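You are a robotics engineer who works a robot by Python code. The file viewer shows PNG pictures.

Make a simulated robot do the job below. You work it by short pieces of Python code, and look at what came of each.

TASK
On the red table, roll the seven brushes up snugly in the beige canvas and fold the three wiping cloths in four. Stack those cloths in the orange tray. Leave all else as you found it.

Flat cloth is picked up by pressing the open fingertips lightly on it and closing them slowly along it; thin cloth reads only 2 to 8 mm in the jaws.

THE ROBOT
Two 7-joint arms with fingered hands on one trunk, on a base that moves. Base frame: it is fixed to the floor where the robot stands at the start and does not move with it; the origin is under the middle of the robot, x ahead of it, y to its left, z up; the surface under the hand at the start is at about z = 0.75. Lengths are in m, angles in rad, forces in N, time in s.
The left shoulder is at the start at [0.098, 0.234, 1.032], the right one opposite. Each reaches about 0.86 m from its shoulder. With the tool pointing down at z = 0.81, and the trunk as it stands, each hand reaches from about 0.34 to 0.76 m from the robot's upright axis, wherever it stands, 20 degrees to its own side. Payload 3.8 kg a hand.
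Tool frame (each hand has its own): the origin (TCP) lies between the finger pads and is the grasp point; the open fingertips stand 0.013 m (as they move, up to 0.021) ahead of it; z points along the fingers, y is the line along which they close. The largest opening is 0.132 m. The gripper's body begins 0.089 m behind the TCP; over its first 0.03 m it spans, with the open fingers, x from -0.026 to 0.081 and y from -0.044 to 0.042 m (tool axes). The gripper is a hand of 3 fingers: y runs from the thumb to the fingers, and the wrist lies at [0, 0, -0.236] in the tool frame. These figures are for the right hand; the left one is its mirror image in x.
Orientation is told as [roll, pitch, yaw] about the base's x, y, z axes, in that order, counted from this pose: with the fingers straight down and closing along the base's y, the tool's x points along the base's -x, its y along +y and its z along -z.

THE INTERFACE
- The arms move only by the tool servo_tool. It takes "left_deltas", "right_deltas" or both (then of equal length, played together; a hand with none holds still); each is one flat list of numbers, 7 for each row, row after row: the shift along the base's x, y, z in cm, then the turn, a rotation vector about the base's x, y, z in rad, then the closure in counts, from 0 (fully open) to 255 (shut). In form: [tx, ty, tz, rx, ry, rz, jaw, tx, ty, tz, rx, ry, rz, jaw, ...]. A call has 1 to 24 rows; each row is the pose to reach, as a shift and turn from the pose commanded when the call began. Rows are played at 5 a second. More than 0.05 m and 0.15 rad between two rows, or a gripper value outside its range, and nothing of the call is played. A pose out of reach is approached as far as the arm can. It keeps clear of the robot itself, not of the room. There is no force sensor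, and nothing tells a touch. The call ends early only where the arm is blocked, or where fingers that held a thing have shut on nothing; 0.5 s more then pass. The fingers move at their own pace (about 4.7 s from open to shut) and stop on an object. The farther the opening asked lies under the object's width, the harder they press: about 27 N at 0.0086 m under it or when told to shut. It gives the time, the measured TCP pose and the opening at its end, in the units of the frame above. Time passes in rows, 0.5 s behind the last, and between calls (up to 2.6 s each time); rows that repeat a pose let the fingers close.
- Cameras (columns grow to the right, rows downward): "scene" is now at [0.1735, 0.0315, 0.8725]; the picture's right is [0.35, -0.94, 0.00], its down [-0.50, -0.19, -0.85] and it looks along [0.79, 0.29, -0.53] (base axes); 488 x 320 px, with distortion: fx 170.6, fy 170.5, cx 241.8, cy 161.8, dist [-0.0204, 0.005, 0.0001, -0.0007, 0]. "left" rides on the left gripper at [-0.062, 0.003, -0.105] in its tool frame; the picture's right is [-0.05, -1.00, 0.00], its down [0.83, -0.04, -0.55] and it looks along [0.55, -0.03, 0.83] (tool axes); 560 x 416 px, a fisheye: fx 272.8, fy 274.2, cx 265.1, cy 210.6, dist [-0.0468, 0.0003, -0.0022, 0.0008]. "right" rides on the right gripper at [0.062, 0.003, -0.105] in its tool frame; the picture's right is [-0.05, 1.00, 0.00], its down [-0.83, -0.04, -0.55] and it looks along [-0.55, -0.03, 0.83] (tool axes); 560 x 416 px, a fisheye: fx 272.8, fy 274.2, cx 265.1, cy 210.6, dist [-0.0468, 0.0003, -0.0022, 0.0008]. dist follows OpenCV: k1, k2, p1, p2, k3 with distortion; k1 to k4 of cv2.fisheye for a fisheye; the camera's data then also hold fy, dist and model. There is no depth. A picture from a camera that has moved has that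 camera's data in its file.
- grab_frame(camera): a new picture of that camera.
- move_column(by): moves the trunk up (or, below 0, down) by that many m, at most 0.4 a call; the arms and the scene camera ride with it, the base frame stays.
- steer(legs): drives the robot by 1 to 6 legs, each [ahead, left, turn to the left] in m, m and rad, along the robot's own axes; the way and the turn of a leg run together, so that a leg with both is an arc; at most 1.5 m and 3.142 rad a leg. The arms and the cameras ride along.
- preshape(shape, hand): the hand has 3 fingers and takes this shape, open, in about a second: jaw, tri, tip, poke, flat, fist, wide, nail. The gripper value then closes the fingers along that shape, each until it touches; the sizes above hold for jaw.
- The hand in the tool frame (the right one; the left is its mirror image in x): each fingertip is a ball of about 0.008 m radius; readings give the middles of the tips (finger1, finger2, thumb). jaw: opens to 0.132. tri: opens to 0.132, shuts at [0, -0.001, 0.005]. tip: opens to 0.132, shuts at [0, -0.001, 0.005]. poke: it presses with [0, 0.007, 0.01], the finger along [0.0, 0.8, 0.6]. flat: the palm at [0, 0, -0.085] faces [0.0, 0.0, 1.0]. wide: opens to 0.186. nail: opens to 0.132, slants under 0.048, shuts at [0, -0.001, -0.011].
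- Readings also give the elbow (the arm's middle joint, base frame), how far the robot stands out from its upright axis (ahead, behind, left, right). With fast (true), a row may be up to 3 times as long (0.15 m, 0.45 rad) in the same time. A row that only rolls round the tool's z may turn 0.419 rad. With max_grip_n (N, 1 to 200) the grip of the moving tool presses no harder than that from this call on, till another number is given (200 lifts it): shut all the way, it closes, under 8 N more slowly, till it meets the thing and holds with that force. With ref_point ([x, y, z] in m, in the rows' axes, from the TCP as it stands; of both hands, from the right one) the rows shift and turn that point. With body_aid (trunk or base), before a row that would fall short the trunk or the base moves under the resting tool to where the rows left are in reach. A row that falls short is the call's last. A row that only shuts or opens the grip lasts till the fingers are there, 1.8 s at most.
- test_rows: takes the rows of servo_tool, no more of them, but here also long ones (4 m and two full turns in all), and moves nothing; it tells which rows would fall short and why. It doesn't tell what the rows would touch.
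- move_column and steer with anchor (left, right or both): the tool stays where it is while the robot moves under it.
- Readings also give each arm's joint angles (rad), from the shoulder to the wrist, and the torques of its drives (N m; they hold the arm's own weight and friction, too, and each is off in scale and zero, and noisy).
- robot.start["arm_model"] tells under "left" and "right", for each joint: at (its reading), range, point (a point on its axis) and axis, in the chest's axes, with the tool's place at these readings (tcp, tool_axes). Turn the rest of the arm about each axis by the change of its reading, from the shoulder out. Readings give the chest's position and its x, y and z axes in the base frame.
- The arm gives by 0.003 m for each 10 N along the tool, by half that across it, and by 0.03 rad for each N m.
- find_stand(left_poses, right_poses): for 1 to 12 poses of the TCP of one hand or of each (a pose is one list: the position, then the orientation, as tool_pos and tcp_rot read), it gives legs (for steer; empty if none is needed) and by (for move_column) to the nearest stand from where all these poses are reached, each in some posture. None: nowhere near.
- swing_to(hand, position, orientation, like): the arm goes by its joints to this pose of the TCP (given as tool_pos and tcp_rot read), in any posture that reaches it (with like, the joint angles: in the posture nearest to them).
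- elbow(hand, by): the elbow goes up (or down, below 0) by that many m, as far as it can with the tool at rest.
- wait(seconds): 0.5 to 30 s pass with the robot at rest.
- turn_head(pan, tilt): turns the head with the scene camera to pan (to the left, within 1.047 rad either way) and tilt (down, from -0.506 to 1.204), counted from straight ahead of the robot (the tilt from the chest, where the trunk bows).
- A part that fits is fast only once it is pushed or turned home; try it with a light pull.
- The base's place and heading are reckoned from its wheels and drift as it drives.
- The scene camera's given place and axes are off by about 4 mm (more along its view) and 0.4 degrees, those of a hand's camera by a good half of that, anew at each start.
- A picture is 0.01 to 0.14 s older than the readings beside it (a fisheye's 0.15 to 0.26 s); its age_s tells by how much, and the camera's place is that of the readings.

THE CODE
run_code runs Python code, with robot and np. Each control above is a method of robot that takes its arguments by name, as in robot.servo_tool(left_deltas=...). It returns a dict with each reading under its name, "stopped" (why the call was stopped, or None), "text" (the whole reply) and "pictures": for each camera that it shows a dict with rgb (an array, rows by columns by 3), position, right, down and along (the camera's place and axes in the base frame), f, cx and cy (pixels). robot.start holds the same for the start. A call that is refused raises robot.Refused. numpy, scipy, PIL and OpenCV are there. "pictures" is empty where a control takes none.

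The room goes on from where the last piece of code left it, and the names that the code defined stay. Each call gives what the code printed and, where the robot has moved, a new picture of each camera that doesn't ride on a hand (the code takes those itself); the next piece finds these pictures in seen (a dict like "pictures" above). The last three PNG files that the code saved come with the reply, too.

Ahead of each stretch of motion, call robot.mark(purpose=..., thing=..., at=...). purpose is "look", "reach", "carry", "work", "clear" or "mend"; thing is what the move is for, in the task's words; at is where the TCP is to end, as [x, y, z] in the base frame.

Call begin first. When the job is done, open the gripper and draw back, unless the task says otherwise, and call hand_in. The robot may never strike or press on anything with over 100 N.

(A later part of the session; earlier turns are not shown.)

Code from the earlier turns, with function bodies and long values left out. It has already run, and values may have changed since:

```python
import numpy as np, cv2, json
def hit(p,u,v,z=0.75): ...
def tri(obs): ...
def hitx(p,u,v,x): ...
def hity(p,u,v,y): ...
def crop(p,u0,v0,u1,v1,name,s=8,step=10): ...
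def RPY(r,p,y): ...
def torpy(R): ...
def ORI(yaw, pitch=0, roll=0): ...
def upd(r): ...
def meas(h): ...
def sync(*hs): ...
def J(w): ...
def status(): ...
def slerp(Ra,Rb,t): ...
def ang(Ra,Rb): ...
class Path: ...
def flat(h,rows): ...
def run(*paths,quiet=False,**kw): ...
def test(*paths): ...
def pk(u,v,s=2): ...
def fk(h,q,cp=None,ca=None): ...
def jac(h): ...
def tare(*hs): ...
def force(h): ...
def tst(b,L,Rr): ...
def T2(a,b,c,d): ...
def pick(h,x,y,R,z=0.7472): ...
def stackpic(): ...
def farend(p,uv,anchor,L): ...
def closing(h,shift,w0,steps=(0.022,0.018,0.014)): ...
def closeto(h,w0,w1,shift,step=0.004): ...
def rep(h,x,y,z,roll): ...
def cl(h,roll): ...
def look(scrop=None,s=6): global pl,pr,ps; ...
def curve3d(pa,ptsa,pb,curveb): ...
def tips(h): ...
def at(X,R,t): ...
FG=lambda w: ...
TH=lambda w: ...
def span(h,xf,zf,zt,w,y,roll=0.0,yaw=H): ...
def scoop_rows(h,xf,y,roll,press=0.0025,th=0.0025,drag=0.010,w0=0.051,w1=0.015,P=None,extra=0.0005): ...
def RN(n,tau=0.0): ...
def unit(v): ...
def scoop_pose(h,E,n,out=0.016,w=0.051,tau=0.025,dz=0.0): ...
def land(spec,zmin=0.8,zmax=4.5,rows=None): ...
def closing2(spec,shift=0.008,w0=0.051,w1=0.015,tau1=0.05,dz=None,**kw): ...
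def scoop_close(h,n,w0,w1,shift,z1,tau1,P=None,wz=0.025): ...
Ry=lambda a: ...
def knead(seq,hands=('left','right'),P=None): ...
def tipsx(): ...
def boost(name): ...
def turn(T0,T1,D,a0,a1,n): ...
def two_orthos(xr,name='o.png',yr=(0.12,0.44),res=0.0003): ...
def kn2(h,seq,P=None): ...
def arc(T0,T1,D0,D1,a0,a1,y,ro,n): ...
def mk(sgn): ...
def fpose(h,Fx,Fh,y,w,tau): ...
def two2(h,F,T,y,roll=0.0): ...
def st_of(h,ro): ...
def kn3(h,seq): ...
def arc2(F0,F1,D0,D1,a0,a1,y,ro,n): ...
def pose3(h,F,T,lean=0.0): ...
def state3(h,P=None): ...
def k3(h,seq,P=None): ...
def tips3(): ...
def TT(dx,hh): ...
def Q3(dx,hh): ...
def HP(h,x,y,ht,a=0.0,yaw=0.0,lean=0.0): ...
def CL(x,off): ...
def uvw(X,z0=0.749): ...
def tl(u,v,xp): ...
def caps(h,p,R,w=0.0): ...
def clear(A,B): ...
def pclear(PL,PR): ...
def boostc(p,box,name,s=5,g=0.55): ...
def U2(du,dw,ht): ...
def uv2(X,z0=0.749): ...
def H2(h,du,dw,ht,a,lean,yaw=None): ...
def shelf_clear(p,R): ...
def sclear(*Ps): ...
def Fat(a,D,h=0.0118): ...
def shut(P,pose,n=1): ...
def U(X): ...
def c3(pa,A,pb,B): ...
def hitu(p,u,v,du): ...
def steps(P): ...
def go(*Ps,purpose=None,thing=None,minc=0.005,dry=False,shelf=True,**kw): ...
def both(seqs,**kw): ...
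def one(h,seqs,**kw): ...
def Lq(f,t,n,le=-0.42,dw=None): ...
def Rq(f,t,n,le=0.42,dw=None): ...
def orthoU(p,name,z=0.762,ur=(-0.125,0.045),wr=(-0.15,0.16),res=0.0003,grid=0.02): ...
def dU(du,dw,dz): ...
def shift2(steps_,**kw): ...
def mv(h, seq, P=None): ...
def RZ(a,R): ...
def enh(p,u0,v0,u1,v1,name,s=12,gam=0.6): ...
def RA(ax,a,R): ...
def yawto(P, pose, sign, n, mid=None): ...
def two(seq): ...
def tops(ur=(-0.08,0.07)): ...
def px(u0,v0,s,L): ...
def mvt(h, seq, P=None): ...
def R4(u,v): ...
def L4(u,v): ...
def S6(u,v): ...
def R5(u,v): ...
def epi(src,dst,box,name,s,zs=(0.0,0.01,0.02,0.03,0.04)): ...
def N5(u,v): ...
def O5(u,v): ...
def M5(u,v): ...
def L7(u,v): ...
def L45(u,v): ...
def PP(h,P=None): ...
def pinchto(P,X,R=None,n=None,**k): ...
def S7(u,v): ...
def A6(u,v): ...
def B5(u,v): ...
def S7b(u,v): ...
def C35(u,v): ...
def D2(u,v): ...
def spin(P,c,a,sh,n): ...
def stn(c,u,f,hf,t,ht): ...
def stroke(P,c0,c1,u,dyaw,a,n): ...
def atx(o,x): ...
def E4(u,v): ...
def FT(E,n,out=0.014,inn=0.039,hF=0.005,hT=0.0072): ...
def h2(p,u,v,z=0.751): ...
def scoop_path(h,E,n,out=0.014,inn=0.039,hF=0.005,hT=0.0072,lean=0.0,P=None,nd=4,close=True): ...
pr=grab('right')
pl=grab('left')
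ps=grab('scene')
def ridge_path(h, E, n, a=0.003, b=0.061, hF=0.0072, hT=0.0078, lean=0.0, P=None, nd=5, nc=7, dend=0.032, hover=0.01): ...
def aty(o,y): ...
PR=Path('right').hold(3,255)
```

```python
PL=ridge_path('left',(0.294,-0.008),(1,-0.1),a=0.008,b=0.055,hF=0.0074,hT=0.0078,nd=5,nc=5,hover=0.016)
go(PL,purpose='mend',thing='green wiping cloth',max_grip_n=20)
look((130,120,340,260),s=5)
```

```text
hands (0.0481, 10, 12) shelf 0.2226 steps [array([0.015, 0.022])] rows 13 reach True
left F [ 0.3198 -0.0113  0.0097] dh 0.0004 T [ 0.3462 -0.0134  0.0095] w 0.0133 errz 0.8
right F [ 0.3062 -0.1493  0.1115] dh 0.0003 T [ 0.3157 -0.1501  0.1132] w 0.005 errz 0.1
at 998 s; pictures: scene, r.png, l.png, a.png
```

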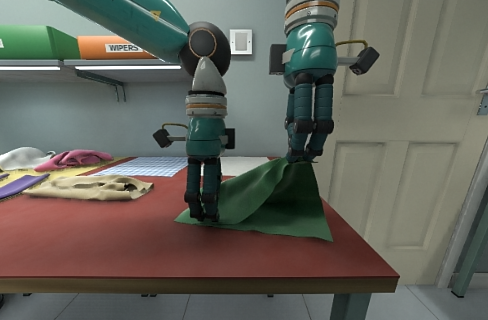

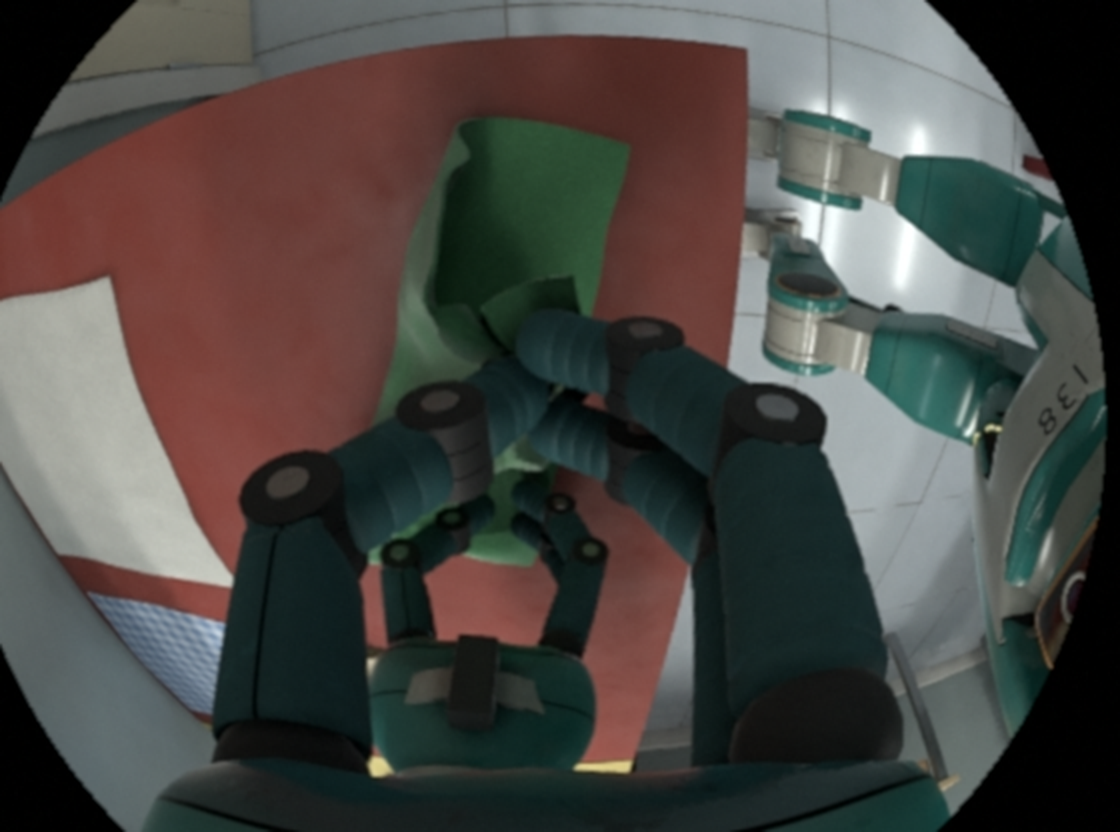

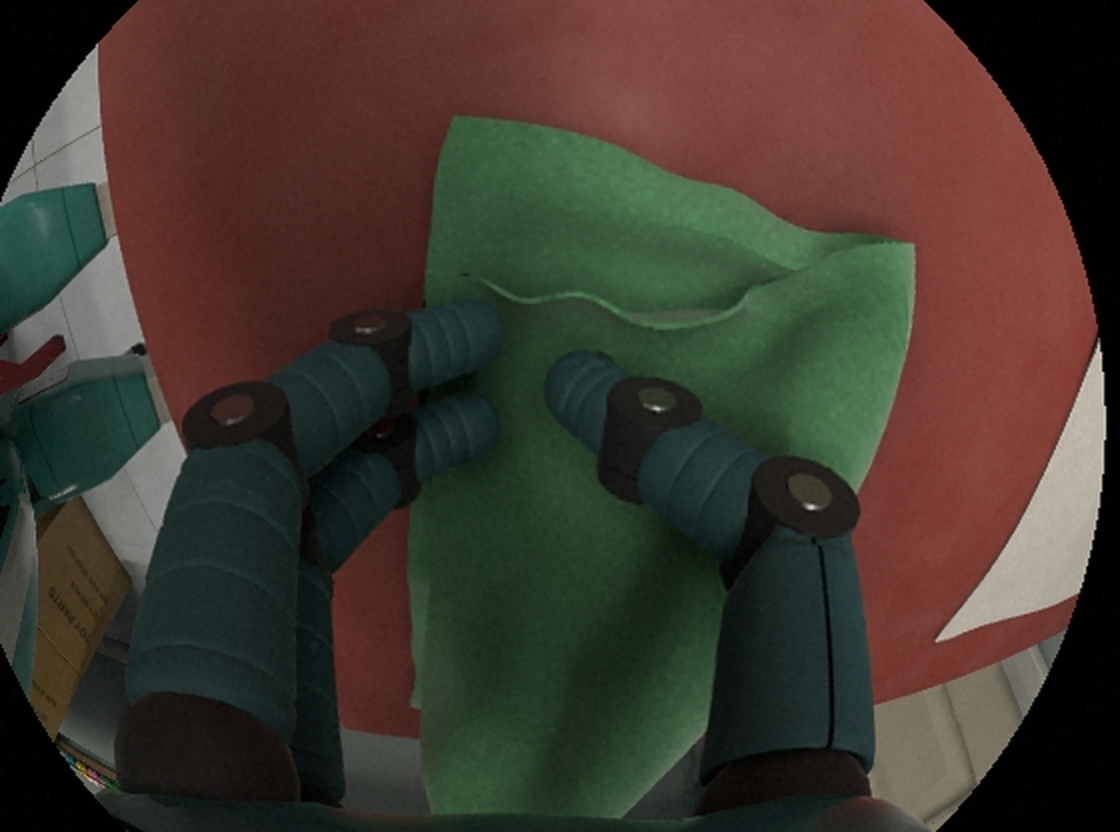

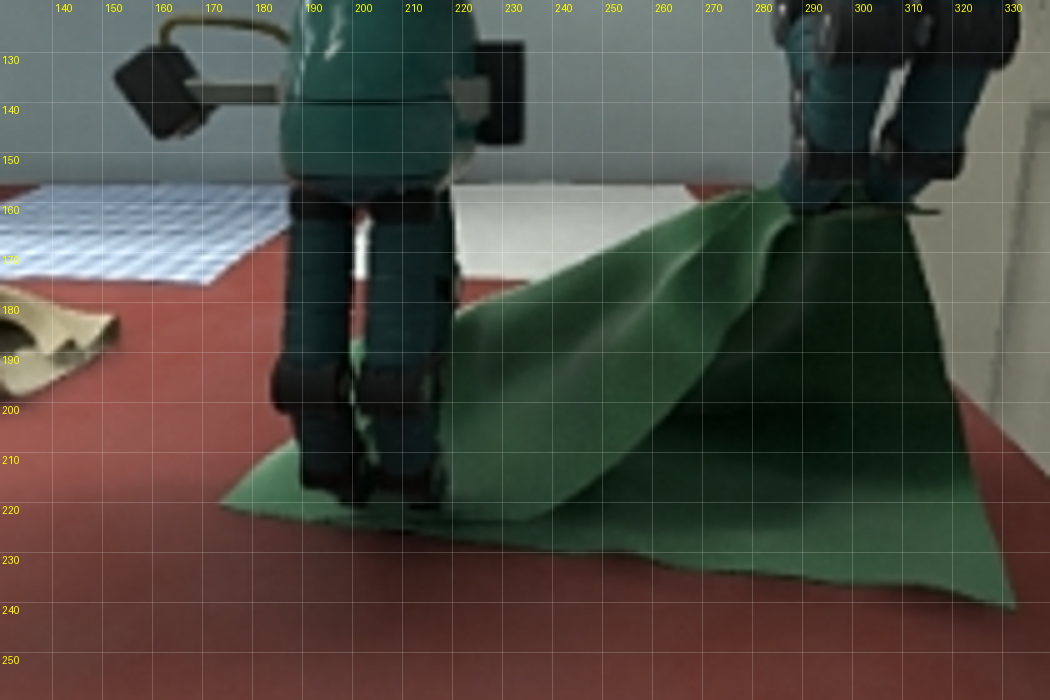

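```python
print(h2(pl,460,274,0.751),h2(pl,425,300,0.749),h2(pl,428,600,0.752))
PL=k3('left',[((0.319,-0.010,0.017),(0.350,-0.013,0.017),0,2)])
ridge_path('left',(0.305,-0.008),(1,-0.08),a=0.004,b=0.053,hF=0.0064,hT=0.0055,nd=4,nc=6,hover=0.010,P=PL)
go(PL,purpose='mend',thing='green wiping cloth',max_grip_n=20)
look((130,120,340,260),s=5)
```

```text
[0.3183 0.0125 0.751 ] [0.309  0.0061 0.749 ] [ 0.2925 -0.0999  0.752 ]
hands (0.0501, 10, 12) shelf 0.2058 steps [array([0.005, 0.007])] rows 15 reach True
left F [ 0.3255 -0.0111  0.0093] dh 0.0006 T [ 0.3541 -0.0126  0.0089] w 0.0142 errz 2.4
right F [ 0.3058 -0.1493  0.1115] dh 0.0003 T [ 0.3154 -0.1501  0.1132] w 0.005 errz 0.1
at 1002 s; pictures: scene, r.png, l.png, a.png
```

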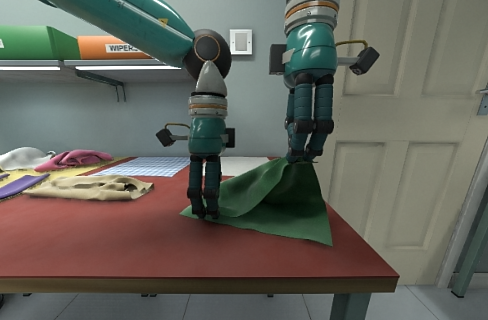

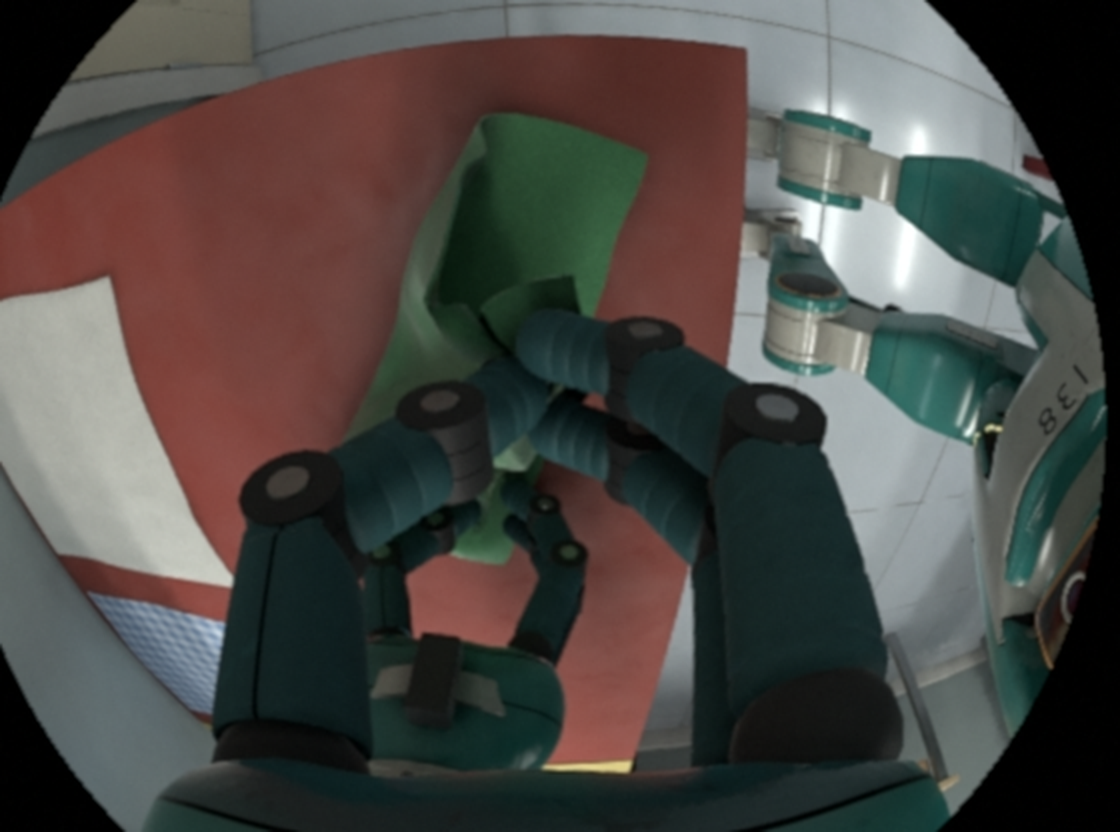

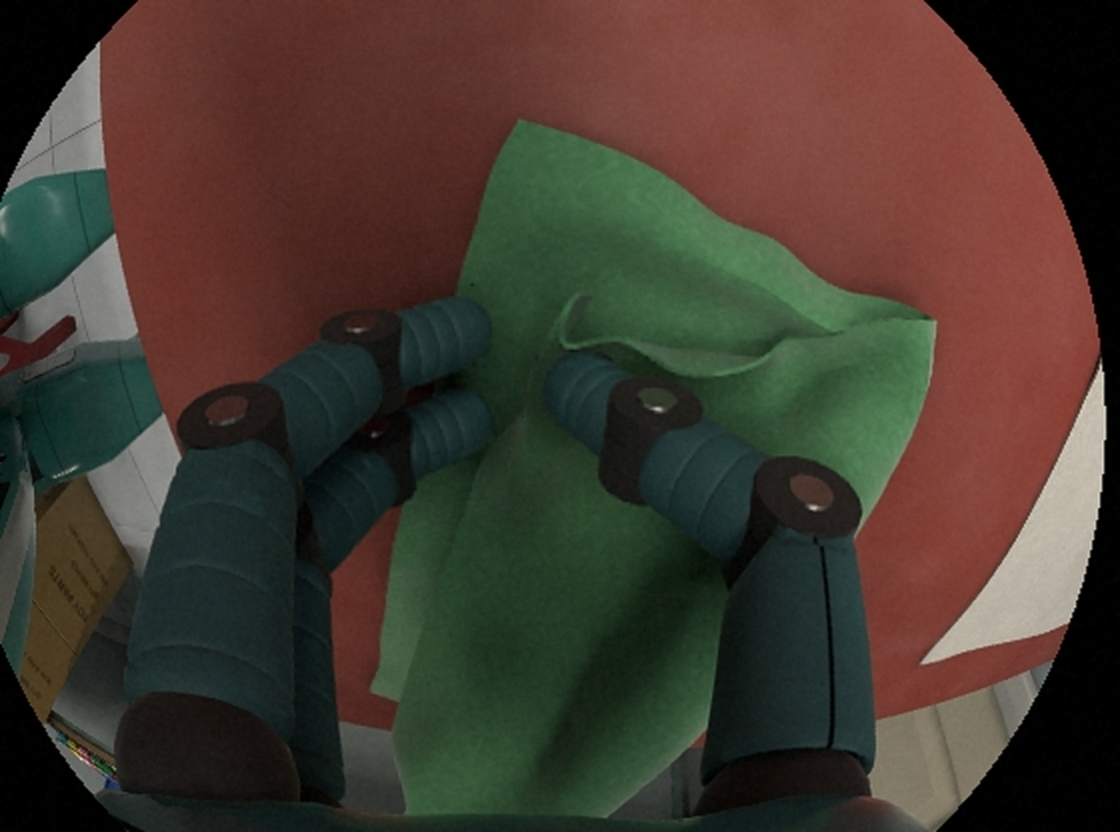

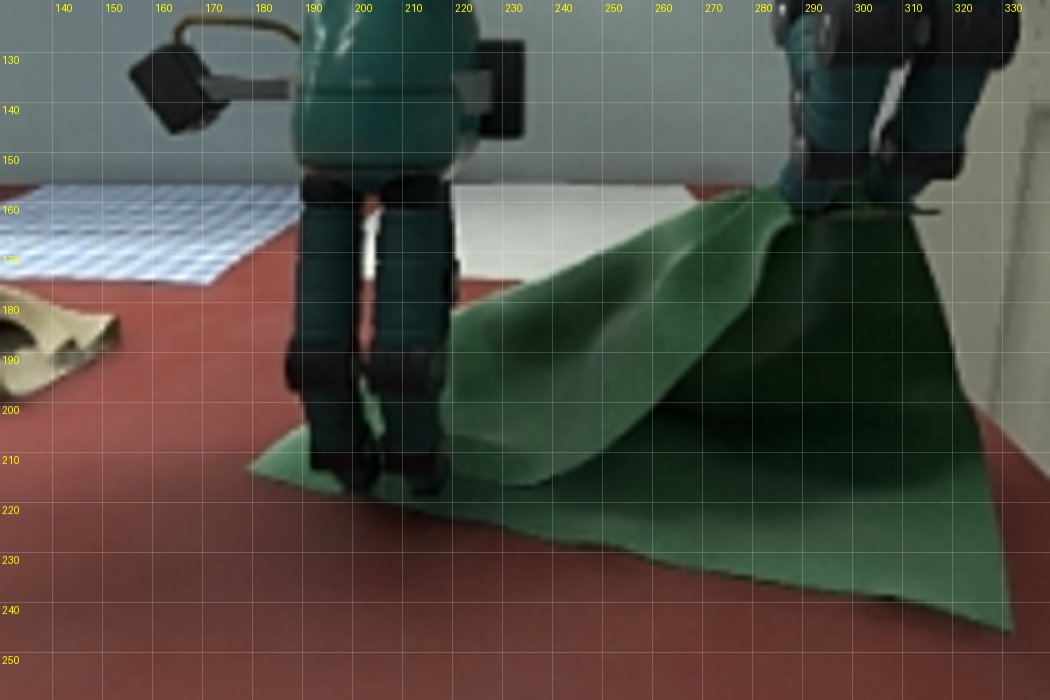

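```python
print('bottomL',h2(pl,520,120,0.749),h2(pl,490,185,0.749),h2(pl,460,280,0.749),' bottomR',h2(pr,647,155,0.752),h2(pr,620,225,0.752))
PL=k3('left',[((0.322,-0.010,0.025),(0.356,-0.012,0.025),0,2),((0.312,0.025,0.05),(0.366,0.012,0.052),0,5)])
PR=Path('right').hold(2); pinchto(PR,(0.38,-0.155,0.10),n=3); pinchto(PR,(0.44,-0.145,0.04),n=4)
k3('right',[((0.415,-0.145,0.045),(0.465,-0.145,0.045),0,6),((0.41,-0.147,0.08),(0.468,-0.147,0.08),0,2)],PR)
go(PL,PR,purpose='mend',thing='green wiping cloth')
PR=Path('right').to(*pose3('right',*FT((0.266,-0.175),(0.96,-0.28),out=0.012,inn=0.046,hF=0.045,hT=0.047),0.0),via=[[0.30,-0.18,0.85]],n=7)
go(PR,purpose='mend',thing='green wiping cloth')
look((130,150,350,270),s=5)
```

```text
bottomL [0.3392 0.0471 0.749 ] [0.3324 0.0328 0.749 ] [0.3244 0.0109 0.749 ]  bottomR [ 0.2636 -0.191   0.752 ] [ 0.2748 -0.161   0.752 ]
hands (0.0528, 10, 12) shelf 0.2085 steps [array([0.01 , 0.054]), array([0.023, 0.011])] rows 17 reach True
left F [0.3122 0.0249 0.0493] dh -0.0016 T [0.3663 0.0113 0.0525] w 0.0376 errz -0.2
right F [ 0.4103 -0.1468  0.0806] dh 0.0019 T [ 0.4677 -0.147   0.0806] w 0.0396 errz 0.2
hands (0.0844, 12, 12) shelf 0.2424 steps [array([0.025, 0.041])] rows 7 reach True
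left F [0.3122 0.025  0.0493] dh -0.0016 T [0.3663 0.0114 0.0525] w 0.0376 errz -0.2
right F [ 0.254  -0.1711  0.0447] dh 0.0018 T [ 0.3089 -0.1875  0.0469] w 0.0398 errz -0.5
at 1008 s; pictures: scene, r.png, l.png, a.png
```

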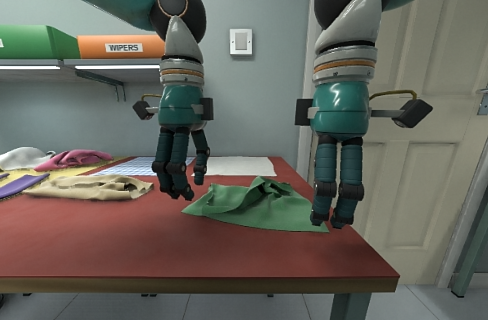

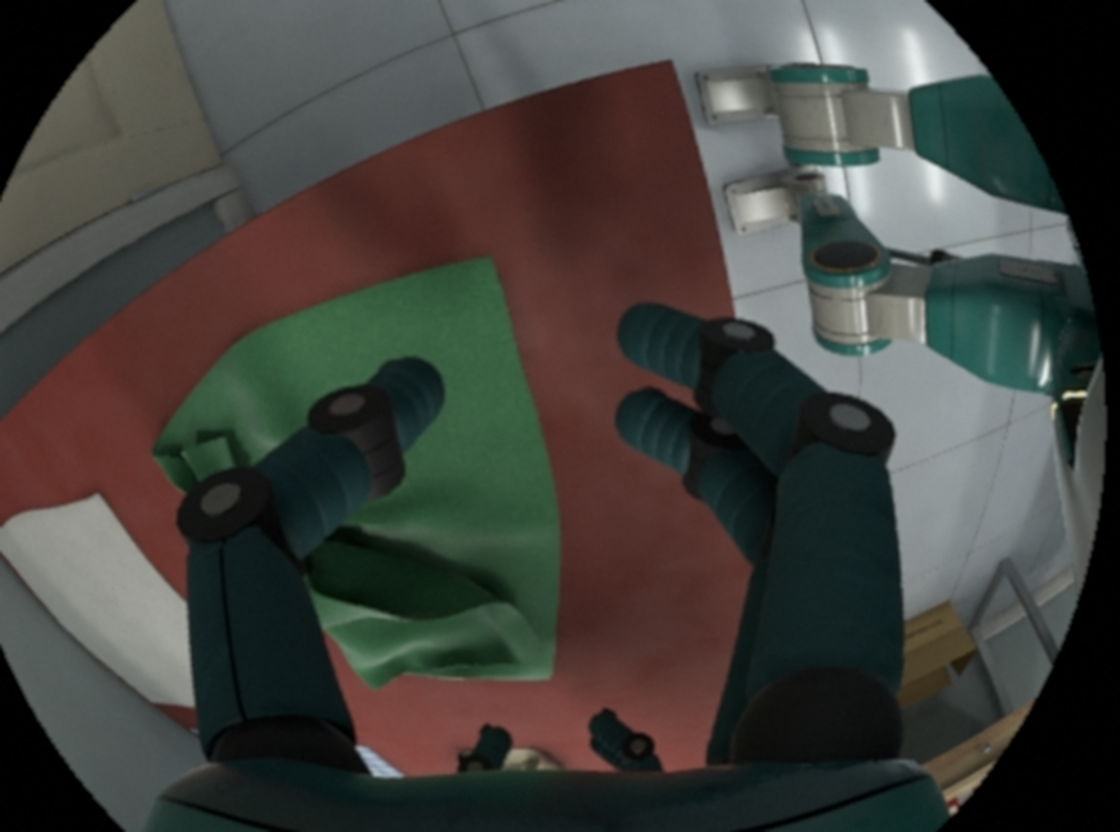

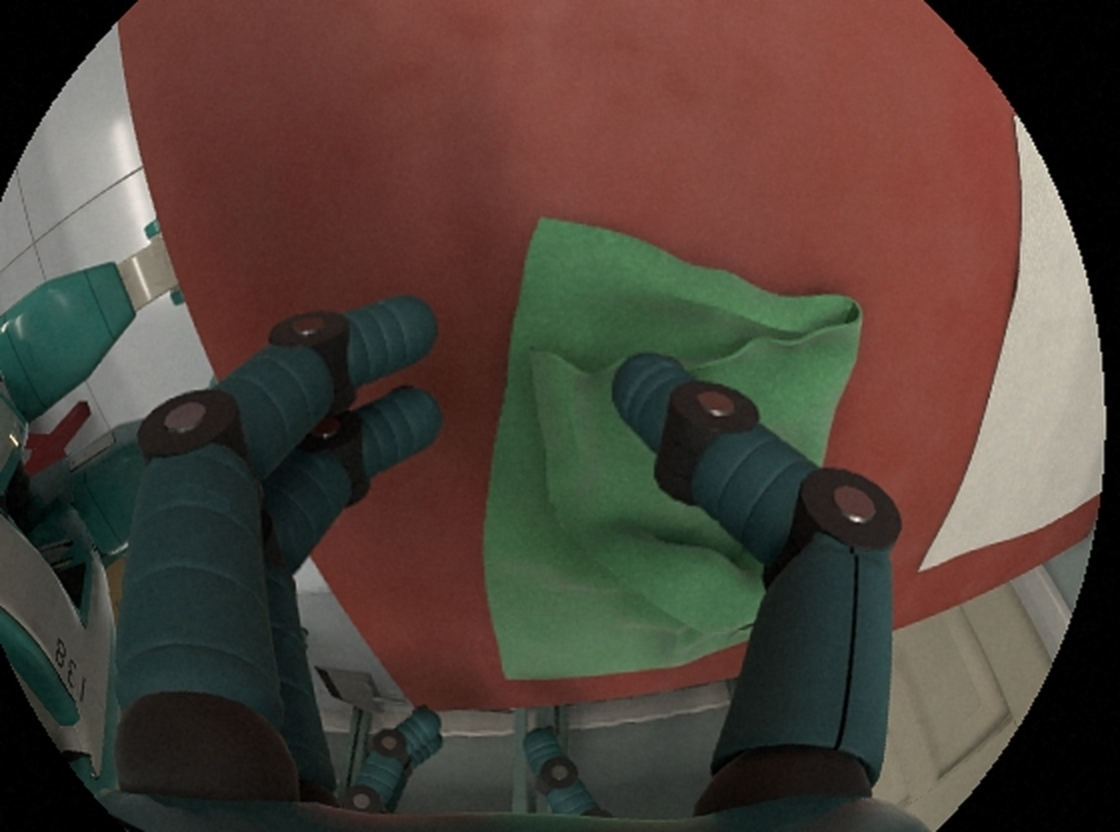

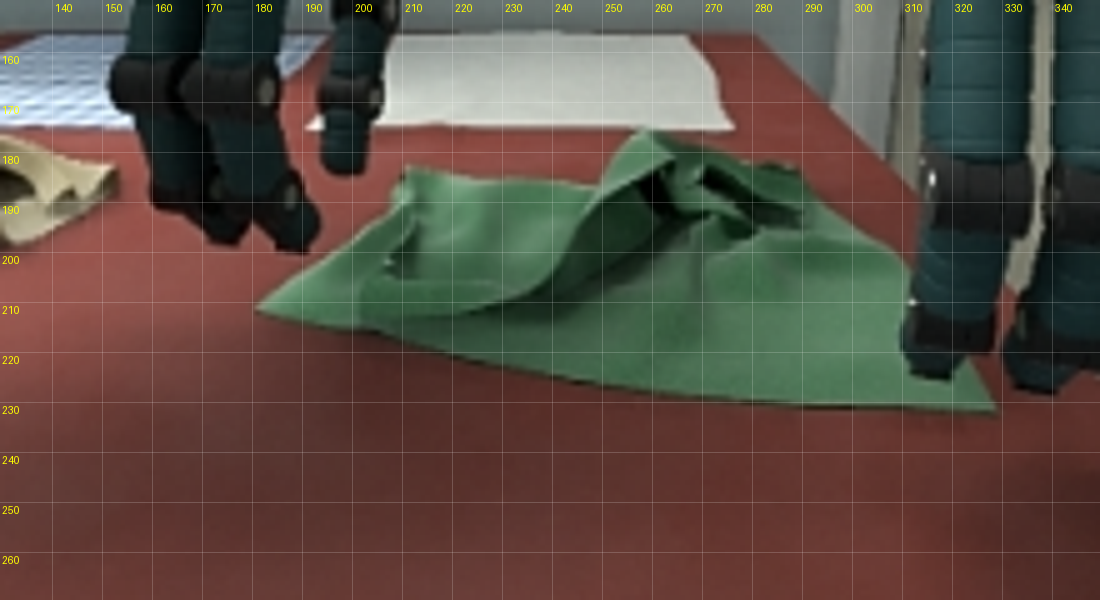

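```python
A0=h2(pl,541,218,0.749); A1=h2(pl,516,305,0.749); A2=h2(pl,502,400,0.749); print(A0,A1,A2,'side',h2(pl,640,240,0.749),'top corner',h2(pl,531,348,0.751),h2(pl,590,373,0.753))
B0=h2(pr,492,257,0.752); B1=h2(pr,514,335,0.752); B2=h2(pr,540,425,0.752); print(B0,B1,B2,'side',h2(pr,390,280,0.752))
```

```text
[0.3471 0.0448 0.749 ] [0.3345 0.0188 0.749 ] [ 0.323  -0.0143  0.749 ] side [0.3753 0.0333 0.749 ] top corner [0.3365 0.0042 0.751 ] [ 0.3538 -0.0072  0.753 ]
[ 0.287  -0.1997  0.752 ] [ 0.2896 -0.1737  0.752 ] [ 0.2928 -0.1392  0.752 ] side [ 0.3188 -0.2042  0.752 ]
at 1008 s; pictures: none, as the robot has not moved
```

```python
PL=scoop_path('left',(0.3385,0.027),(0.90,-0.43),out=0.012,inn=0.044,hF=0.005,hT=0.006)
PR=scoop_path('right',(0.289,-0.178),(0.995,-0.11),out=0.012,inn=0.044,hF=0.005,hT=0.006)
go(PL,PR,purpose='mend',thing='green wiping cloth',max_grip_n=20)
look((130,150,350,270),s=5)
```

```text
hands (0.0904, 12, 12) shelf 0.1905 steps [array([0.01 , 0.053]), array([0.01 , 0.045])] rows 12 reach True
left F [0.3564 0.0188 0.0086] dh -0.0012 T [0.3701 0.0116 0.011 ] w 0.0106 errz 0.8
right F [ 0.3054 -0.1795  0.0081] dh 0.0001 T [ 0.3258 -0.1811  0.0094] w 0.011 errz 1.4
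at 1011 s; pictures: scene, r.png, l.png, a.png
```

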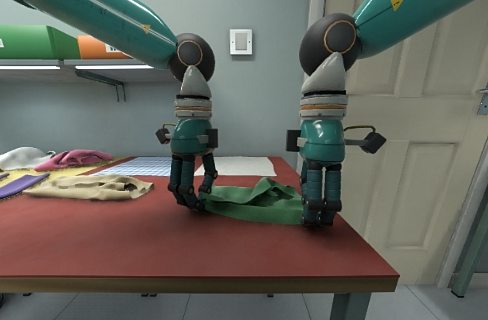

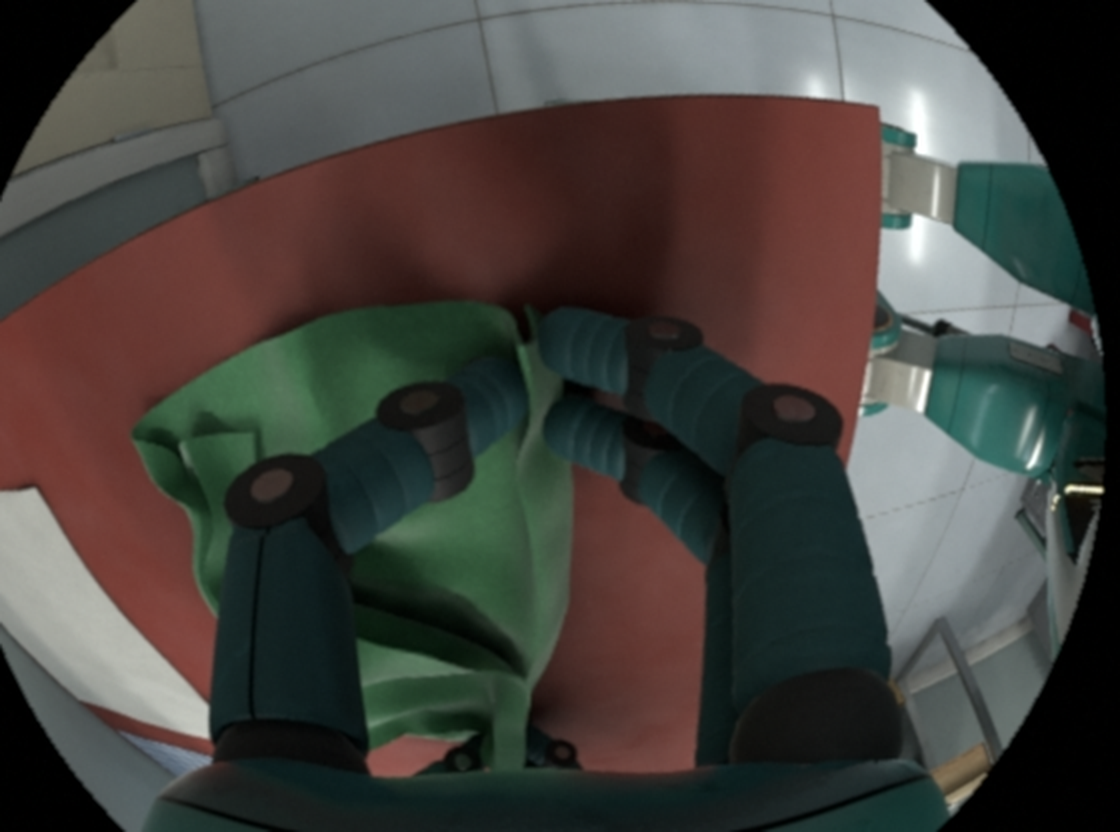

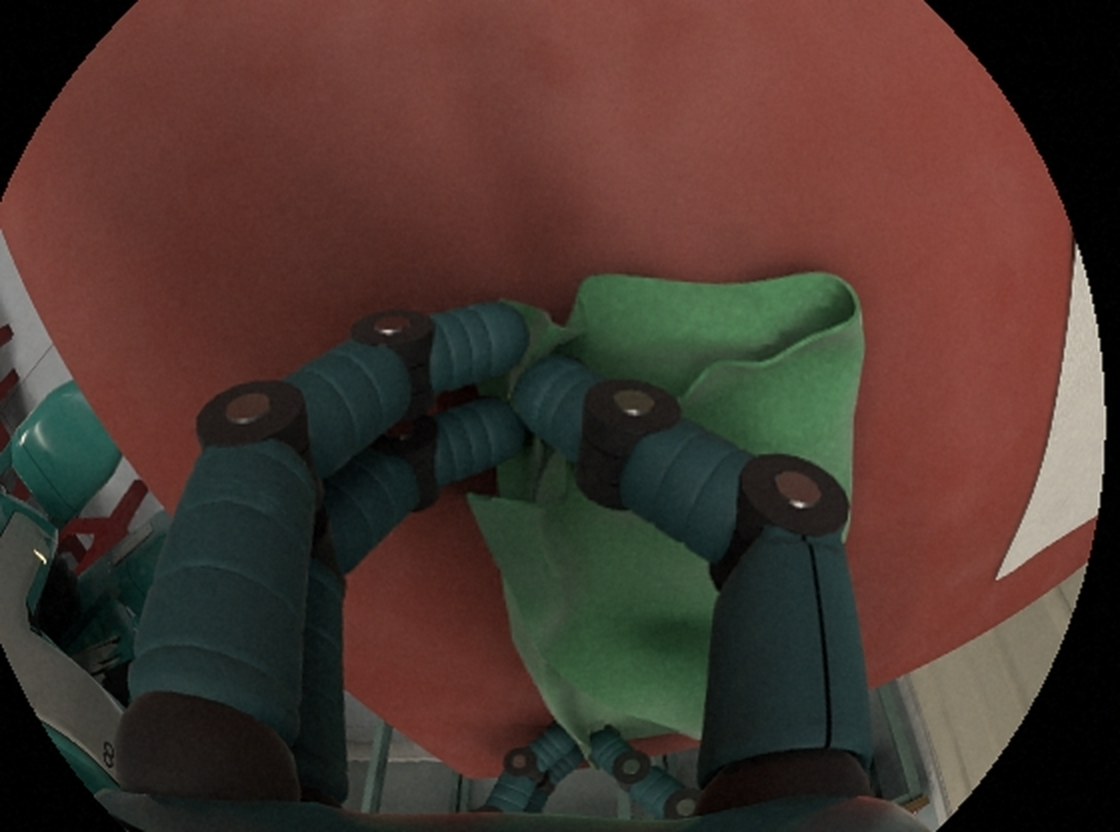

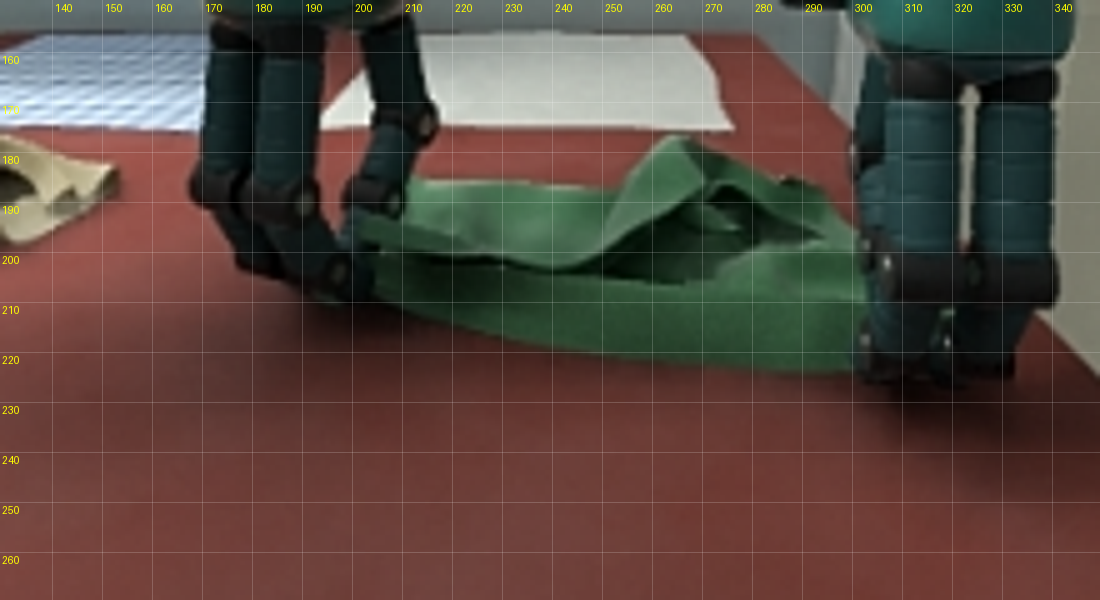

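```python
PL=Path('left').hold(3,255); PR=Path('right').hold(3,255)
pinchto(PL,(0.363,0.014,0.025),n=2); pinchto(PR,(0.317,-0.179,0.025),n=2)
pinchto(PL,(0.365,0.008,0.14),RN((1,0)),n=6); pinchto(PR,(0.35,-0.184,0.14),RN((1,0)),n=6)
pinchto(PL,(0.35,-0.01,0.235),n=4); pinchto(PR,(0.35,-0.203,0.235),n=4)
pinchto(PL,(0.29,-0.042,0.25),n=4); pinchto(PR,(0.29,-0.235,0.25),n=4)
go(PL,PR,purpose='mend',thing='green wiping cloth',max_grip_n=20)
look((180,0,420,280),s=4)
```

```text
hands (0.0808, 12, 12) shelf 0.1855 steps [array([0.024, 0.074]), array([0.024, 0.019])] rows 19 reach True
left F [ 0.2844 -0.0416  0.2504] dh -0.0003 T [ 0.2952 -0.0414  0.2529] w 0.002 errz 0.0
right F [ 0.2823 -0.2348  0.2506] dh 0.0005 T [ 0.2954 -0.2349  0.2536] w 0.0054 errz -0.3
at 1016 s; pictures: scene, r.png, l.png, a.png
```

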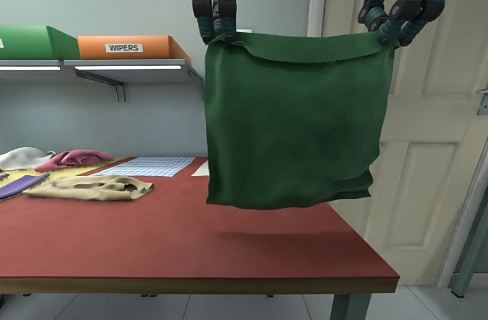

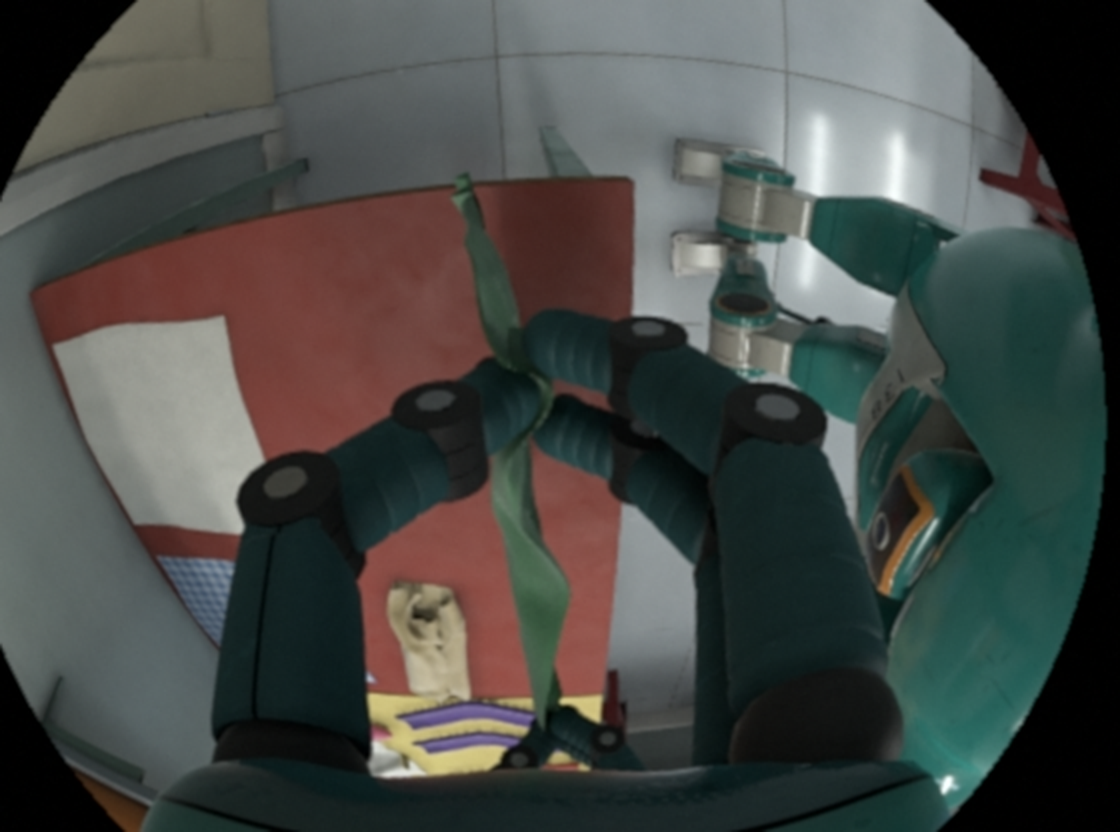

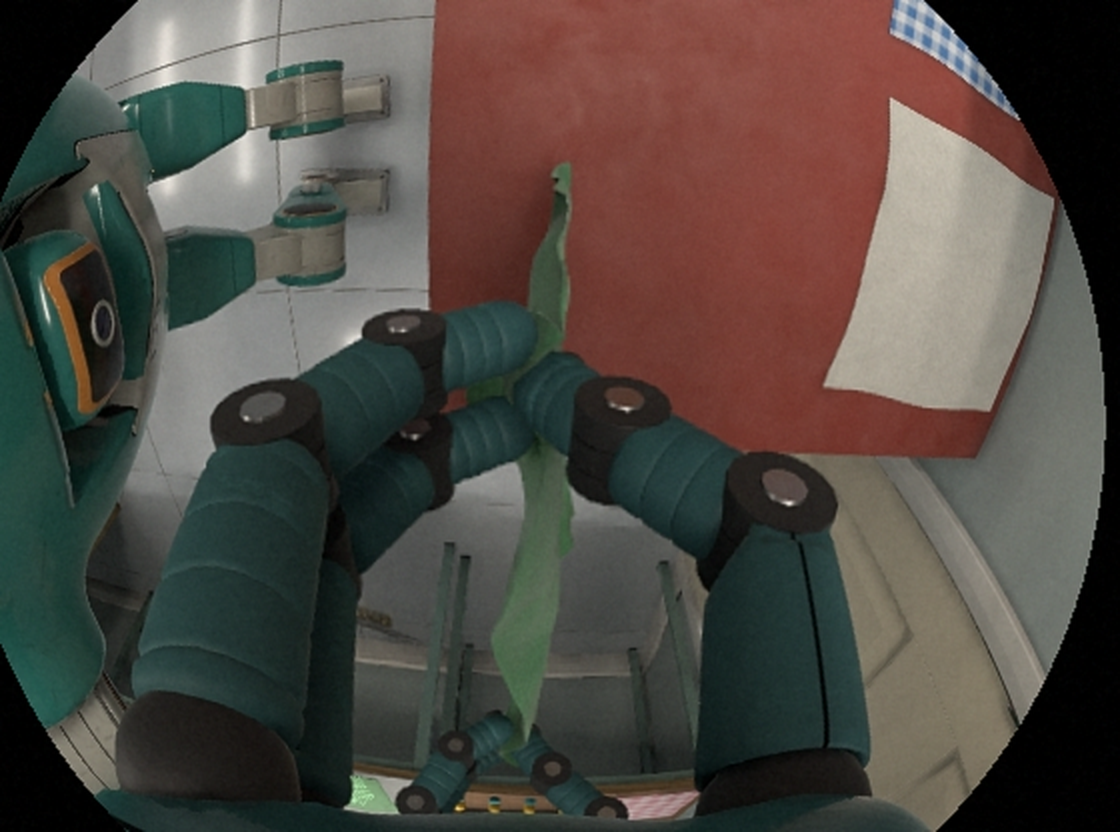

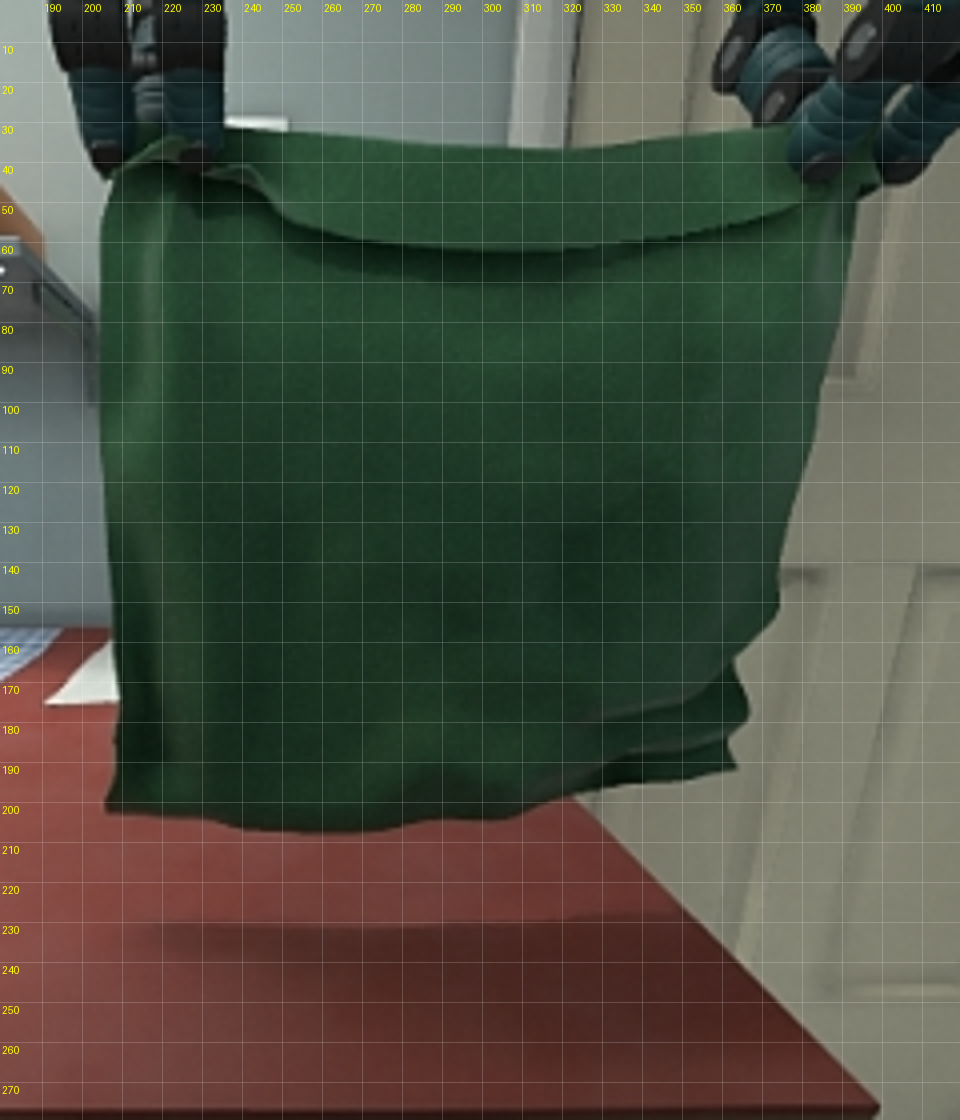

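```python
print('BL',tri([(ps,206,202),(pl,565/2,164/2)]),'BR',tri([(ps,363.8,191.5),(pr,463/2,176/2)]))
for nm,u,v in [('Bm',265,207),('Bm2',305,204),('hemM',300,62),('topM',300,36),('TL',207,44),('midL',205,110),('TR',393,50),('midR',383,110)]:
    print(nm,np.round(atx((ps,u,v),0.29)-[0,0,0.75],4))
print('table edge',h2(pr,633,179,0.7505),h2(pr,400,190,0.7505),h2(pr,30,293,0.7505))
```

```text
BL (array([ 0.3070322 , -0.01468653,  0.78979399]), [0.0015374404946522876, 0.0015374404946522792]) BR (array([ 0.32445721, -0.25934173,  0.7987373 ]), [0.0019245698178154628, 0.0019245698178155912])
Bm [ 0.29   -0.099   0.0405]
Bm2 [ 0.29   -0.1548  0.0449]
hemM [ 0.29   -0.133   0.2232]
topM [ 0.29   -0.131   0.2493]
TL [ 0.29   -0.0279  0.2412]
midL [ 0.29   -0.0221  0.1704]
TR [ 0.29   -0.2381  0.2365]
midR [ 0.29   -0.2395  0.1711]
table edge [ 0.2203 -0.2449  0.7505] [ 0.3748 -0.2468  0.7505] [ 0.7976 -0.2425  0.7505]
at 1016 s; pictures: none, as the robot has not moved
```

```python
PL=Path('left'); PR=Path('right')
yl,yr=-0.048,-0.241
for x,hh,n in [(0.255,0.228,3),(0.248,0.210,2),(0.262,0.197,2),(0.305,0.178,3),(0.35,0.138,4),(0.398,0.095,4)]:
    pinchto(PL,(x,yl,hh),n=n); pinchto(PR,(x,yr,hh-0.002),n=n)
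go(PL,PR,purpose='work',thing='green wiping cloth')
look((180,110,400,260),s=5)
```

```text
hands (0.081, 12, 12) shelf 0.1839 steps [array([0.016, 0.   ]), array([0.016, 0.   ])] rows 18 reach True
left F [ 0.3926 -0.0472  0.0949] dh -0.0003 T [ 0.4034 -0.047   0.0974] w 0.002 errz -0.5
right F [ 0.3904 -0.2412  0.0938] dh 0.0006 T [ 0.4035 -0.2414  0.0969] w 0.0054 errz 0.0
at 1023 s; pictures: scene, r.png, l.png, a.png
```

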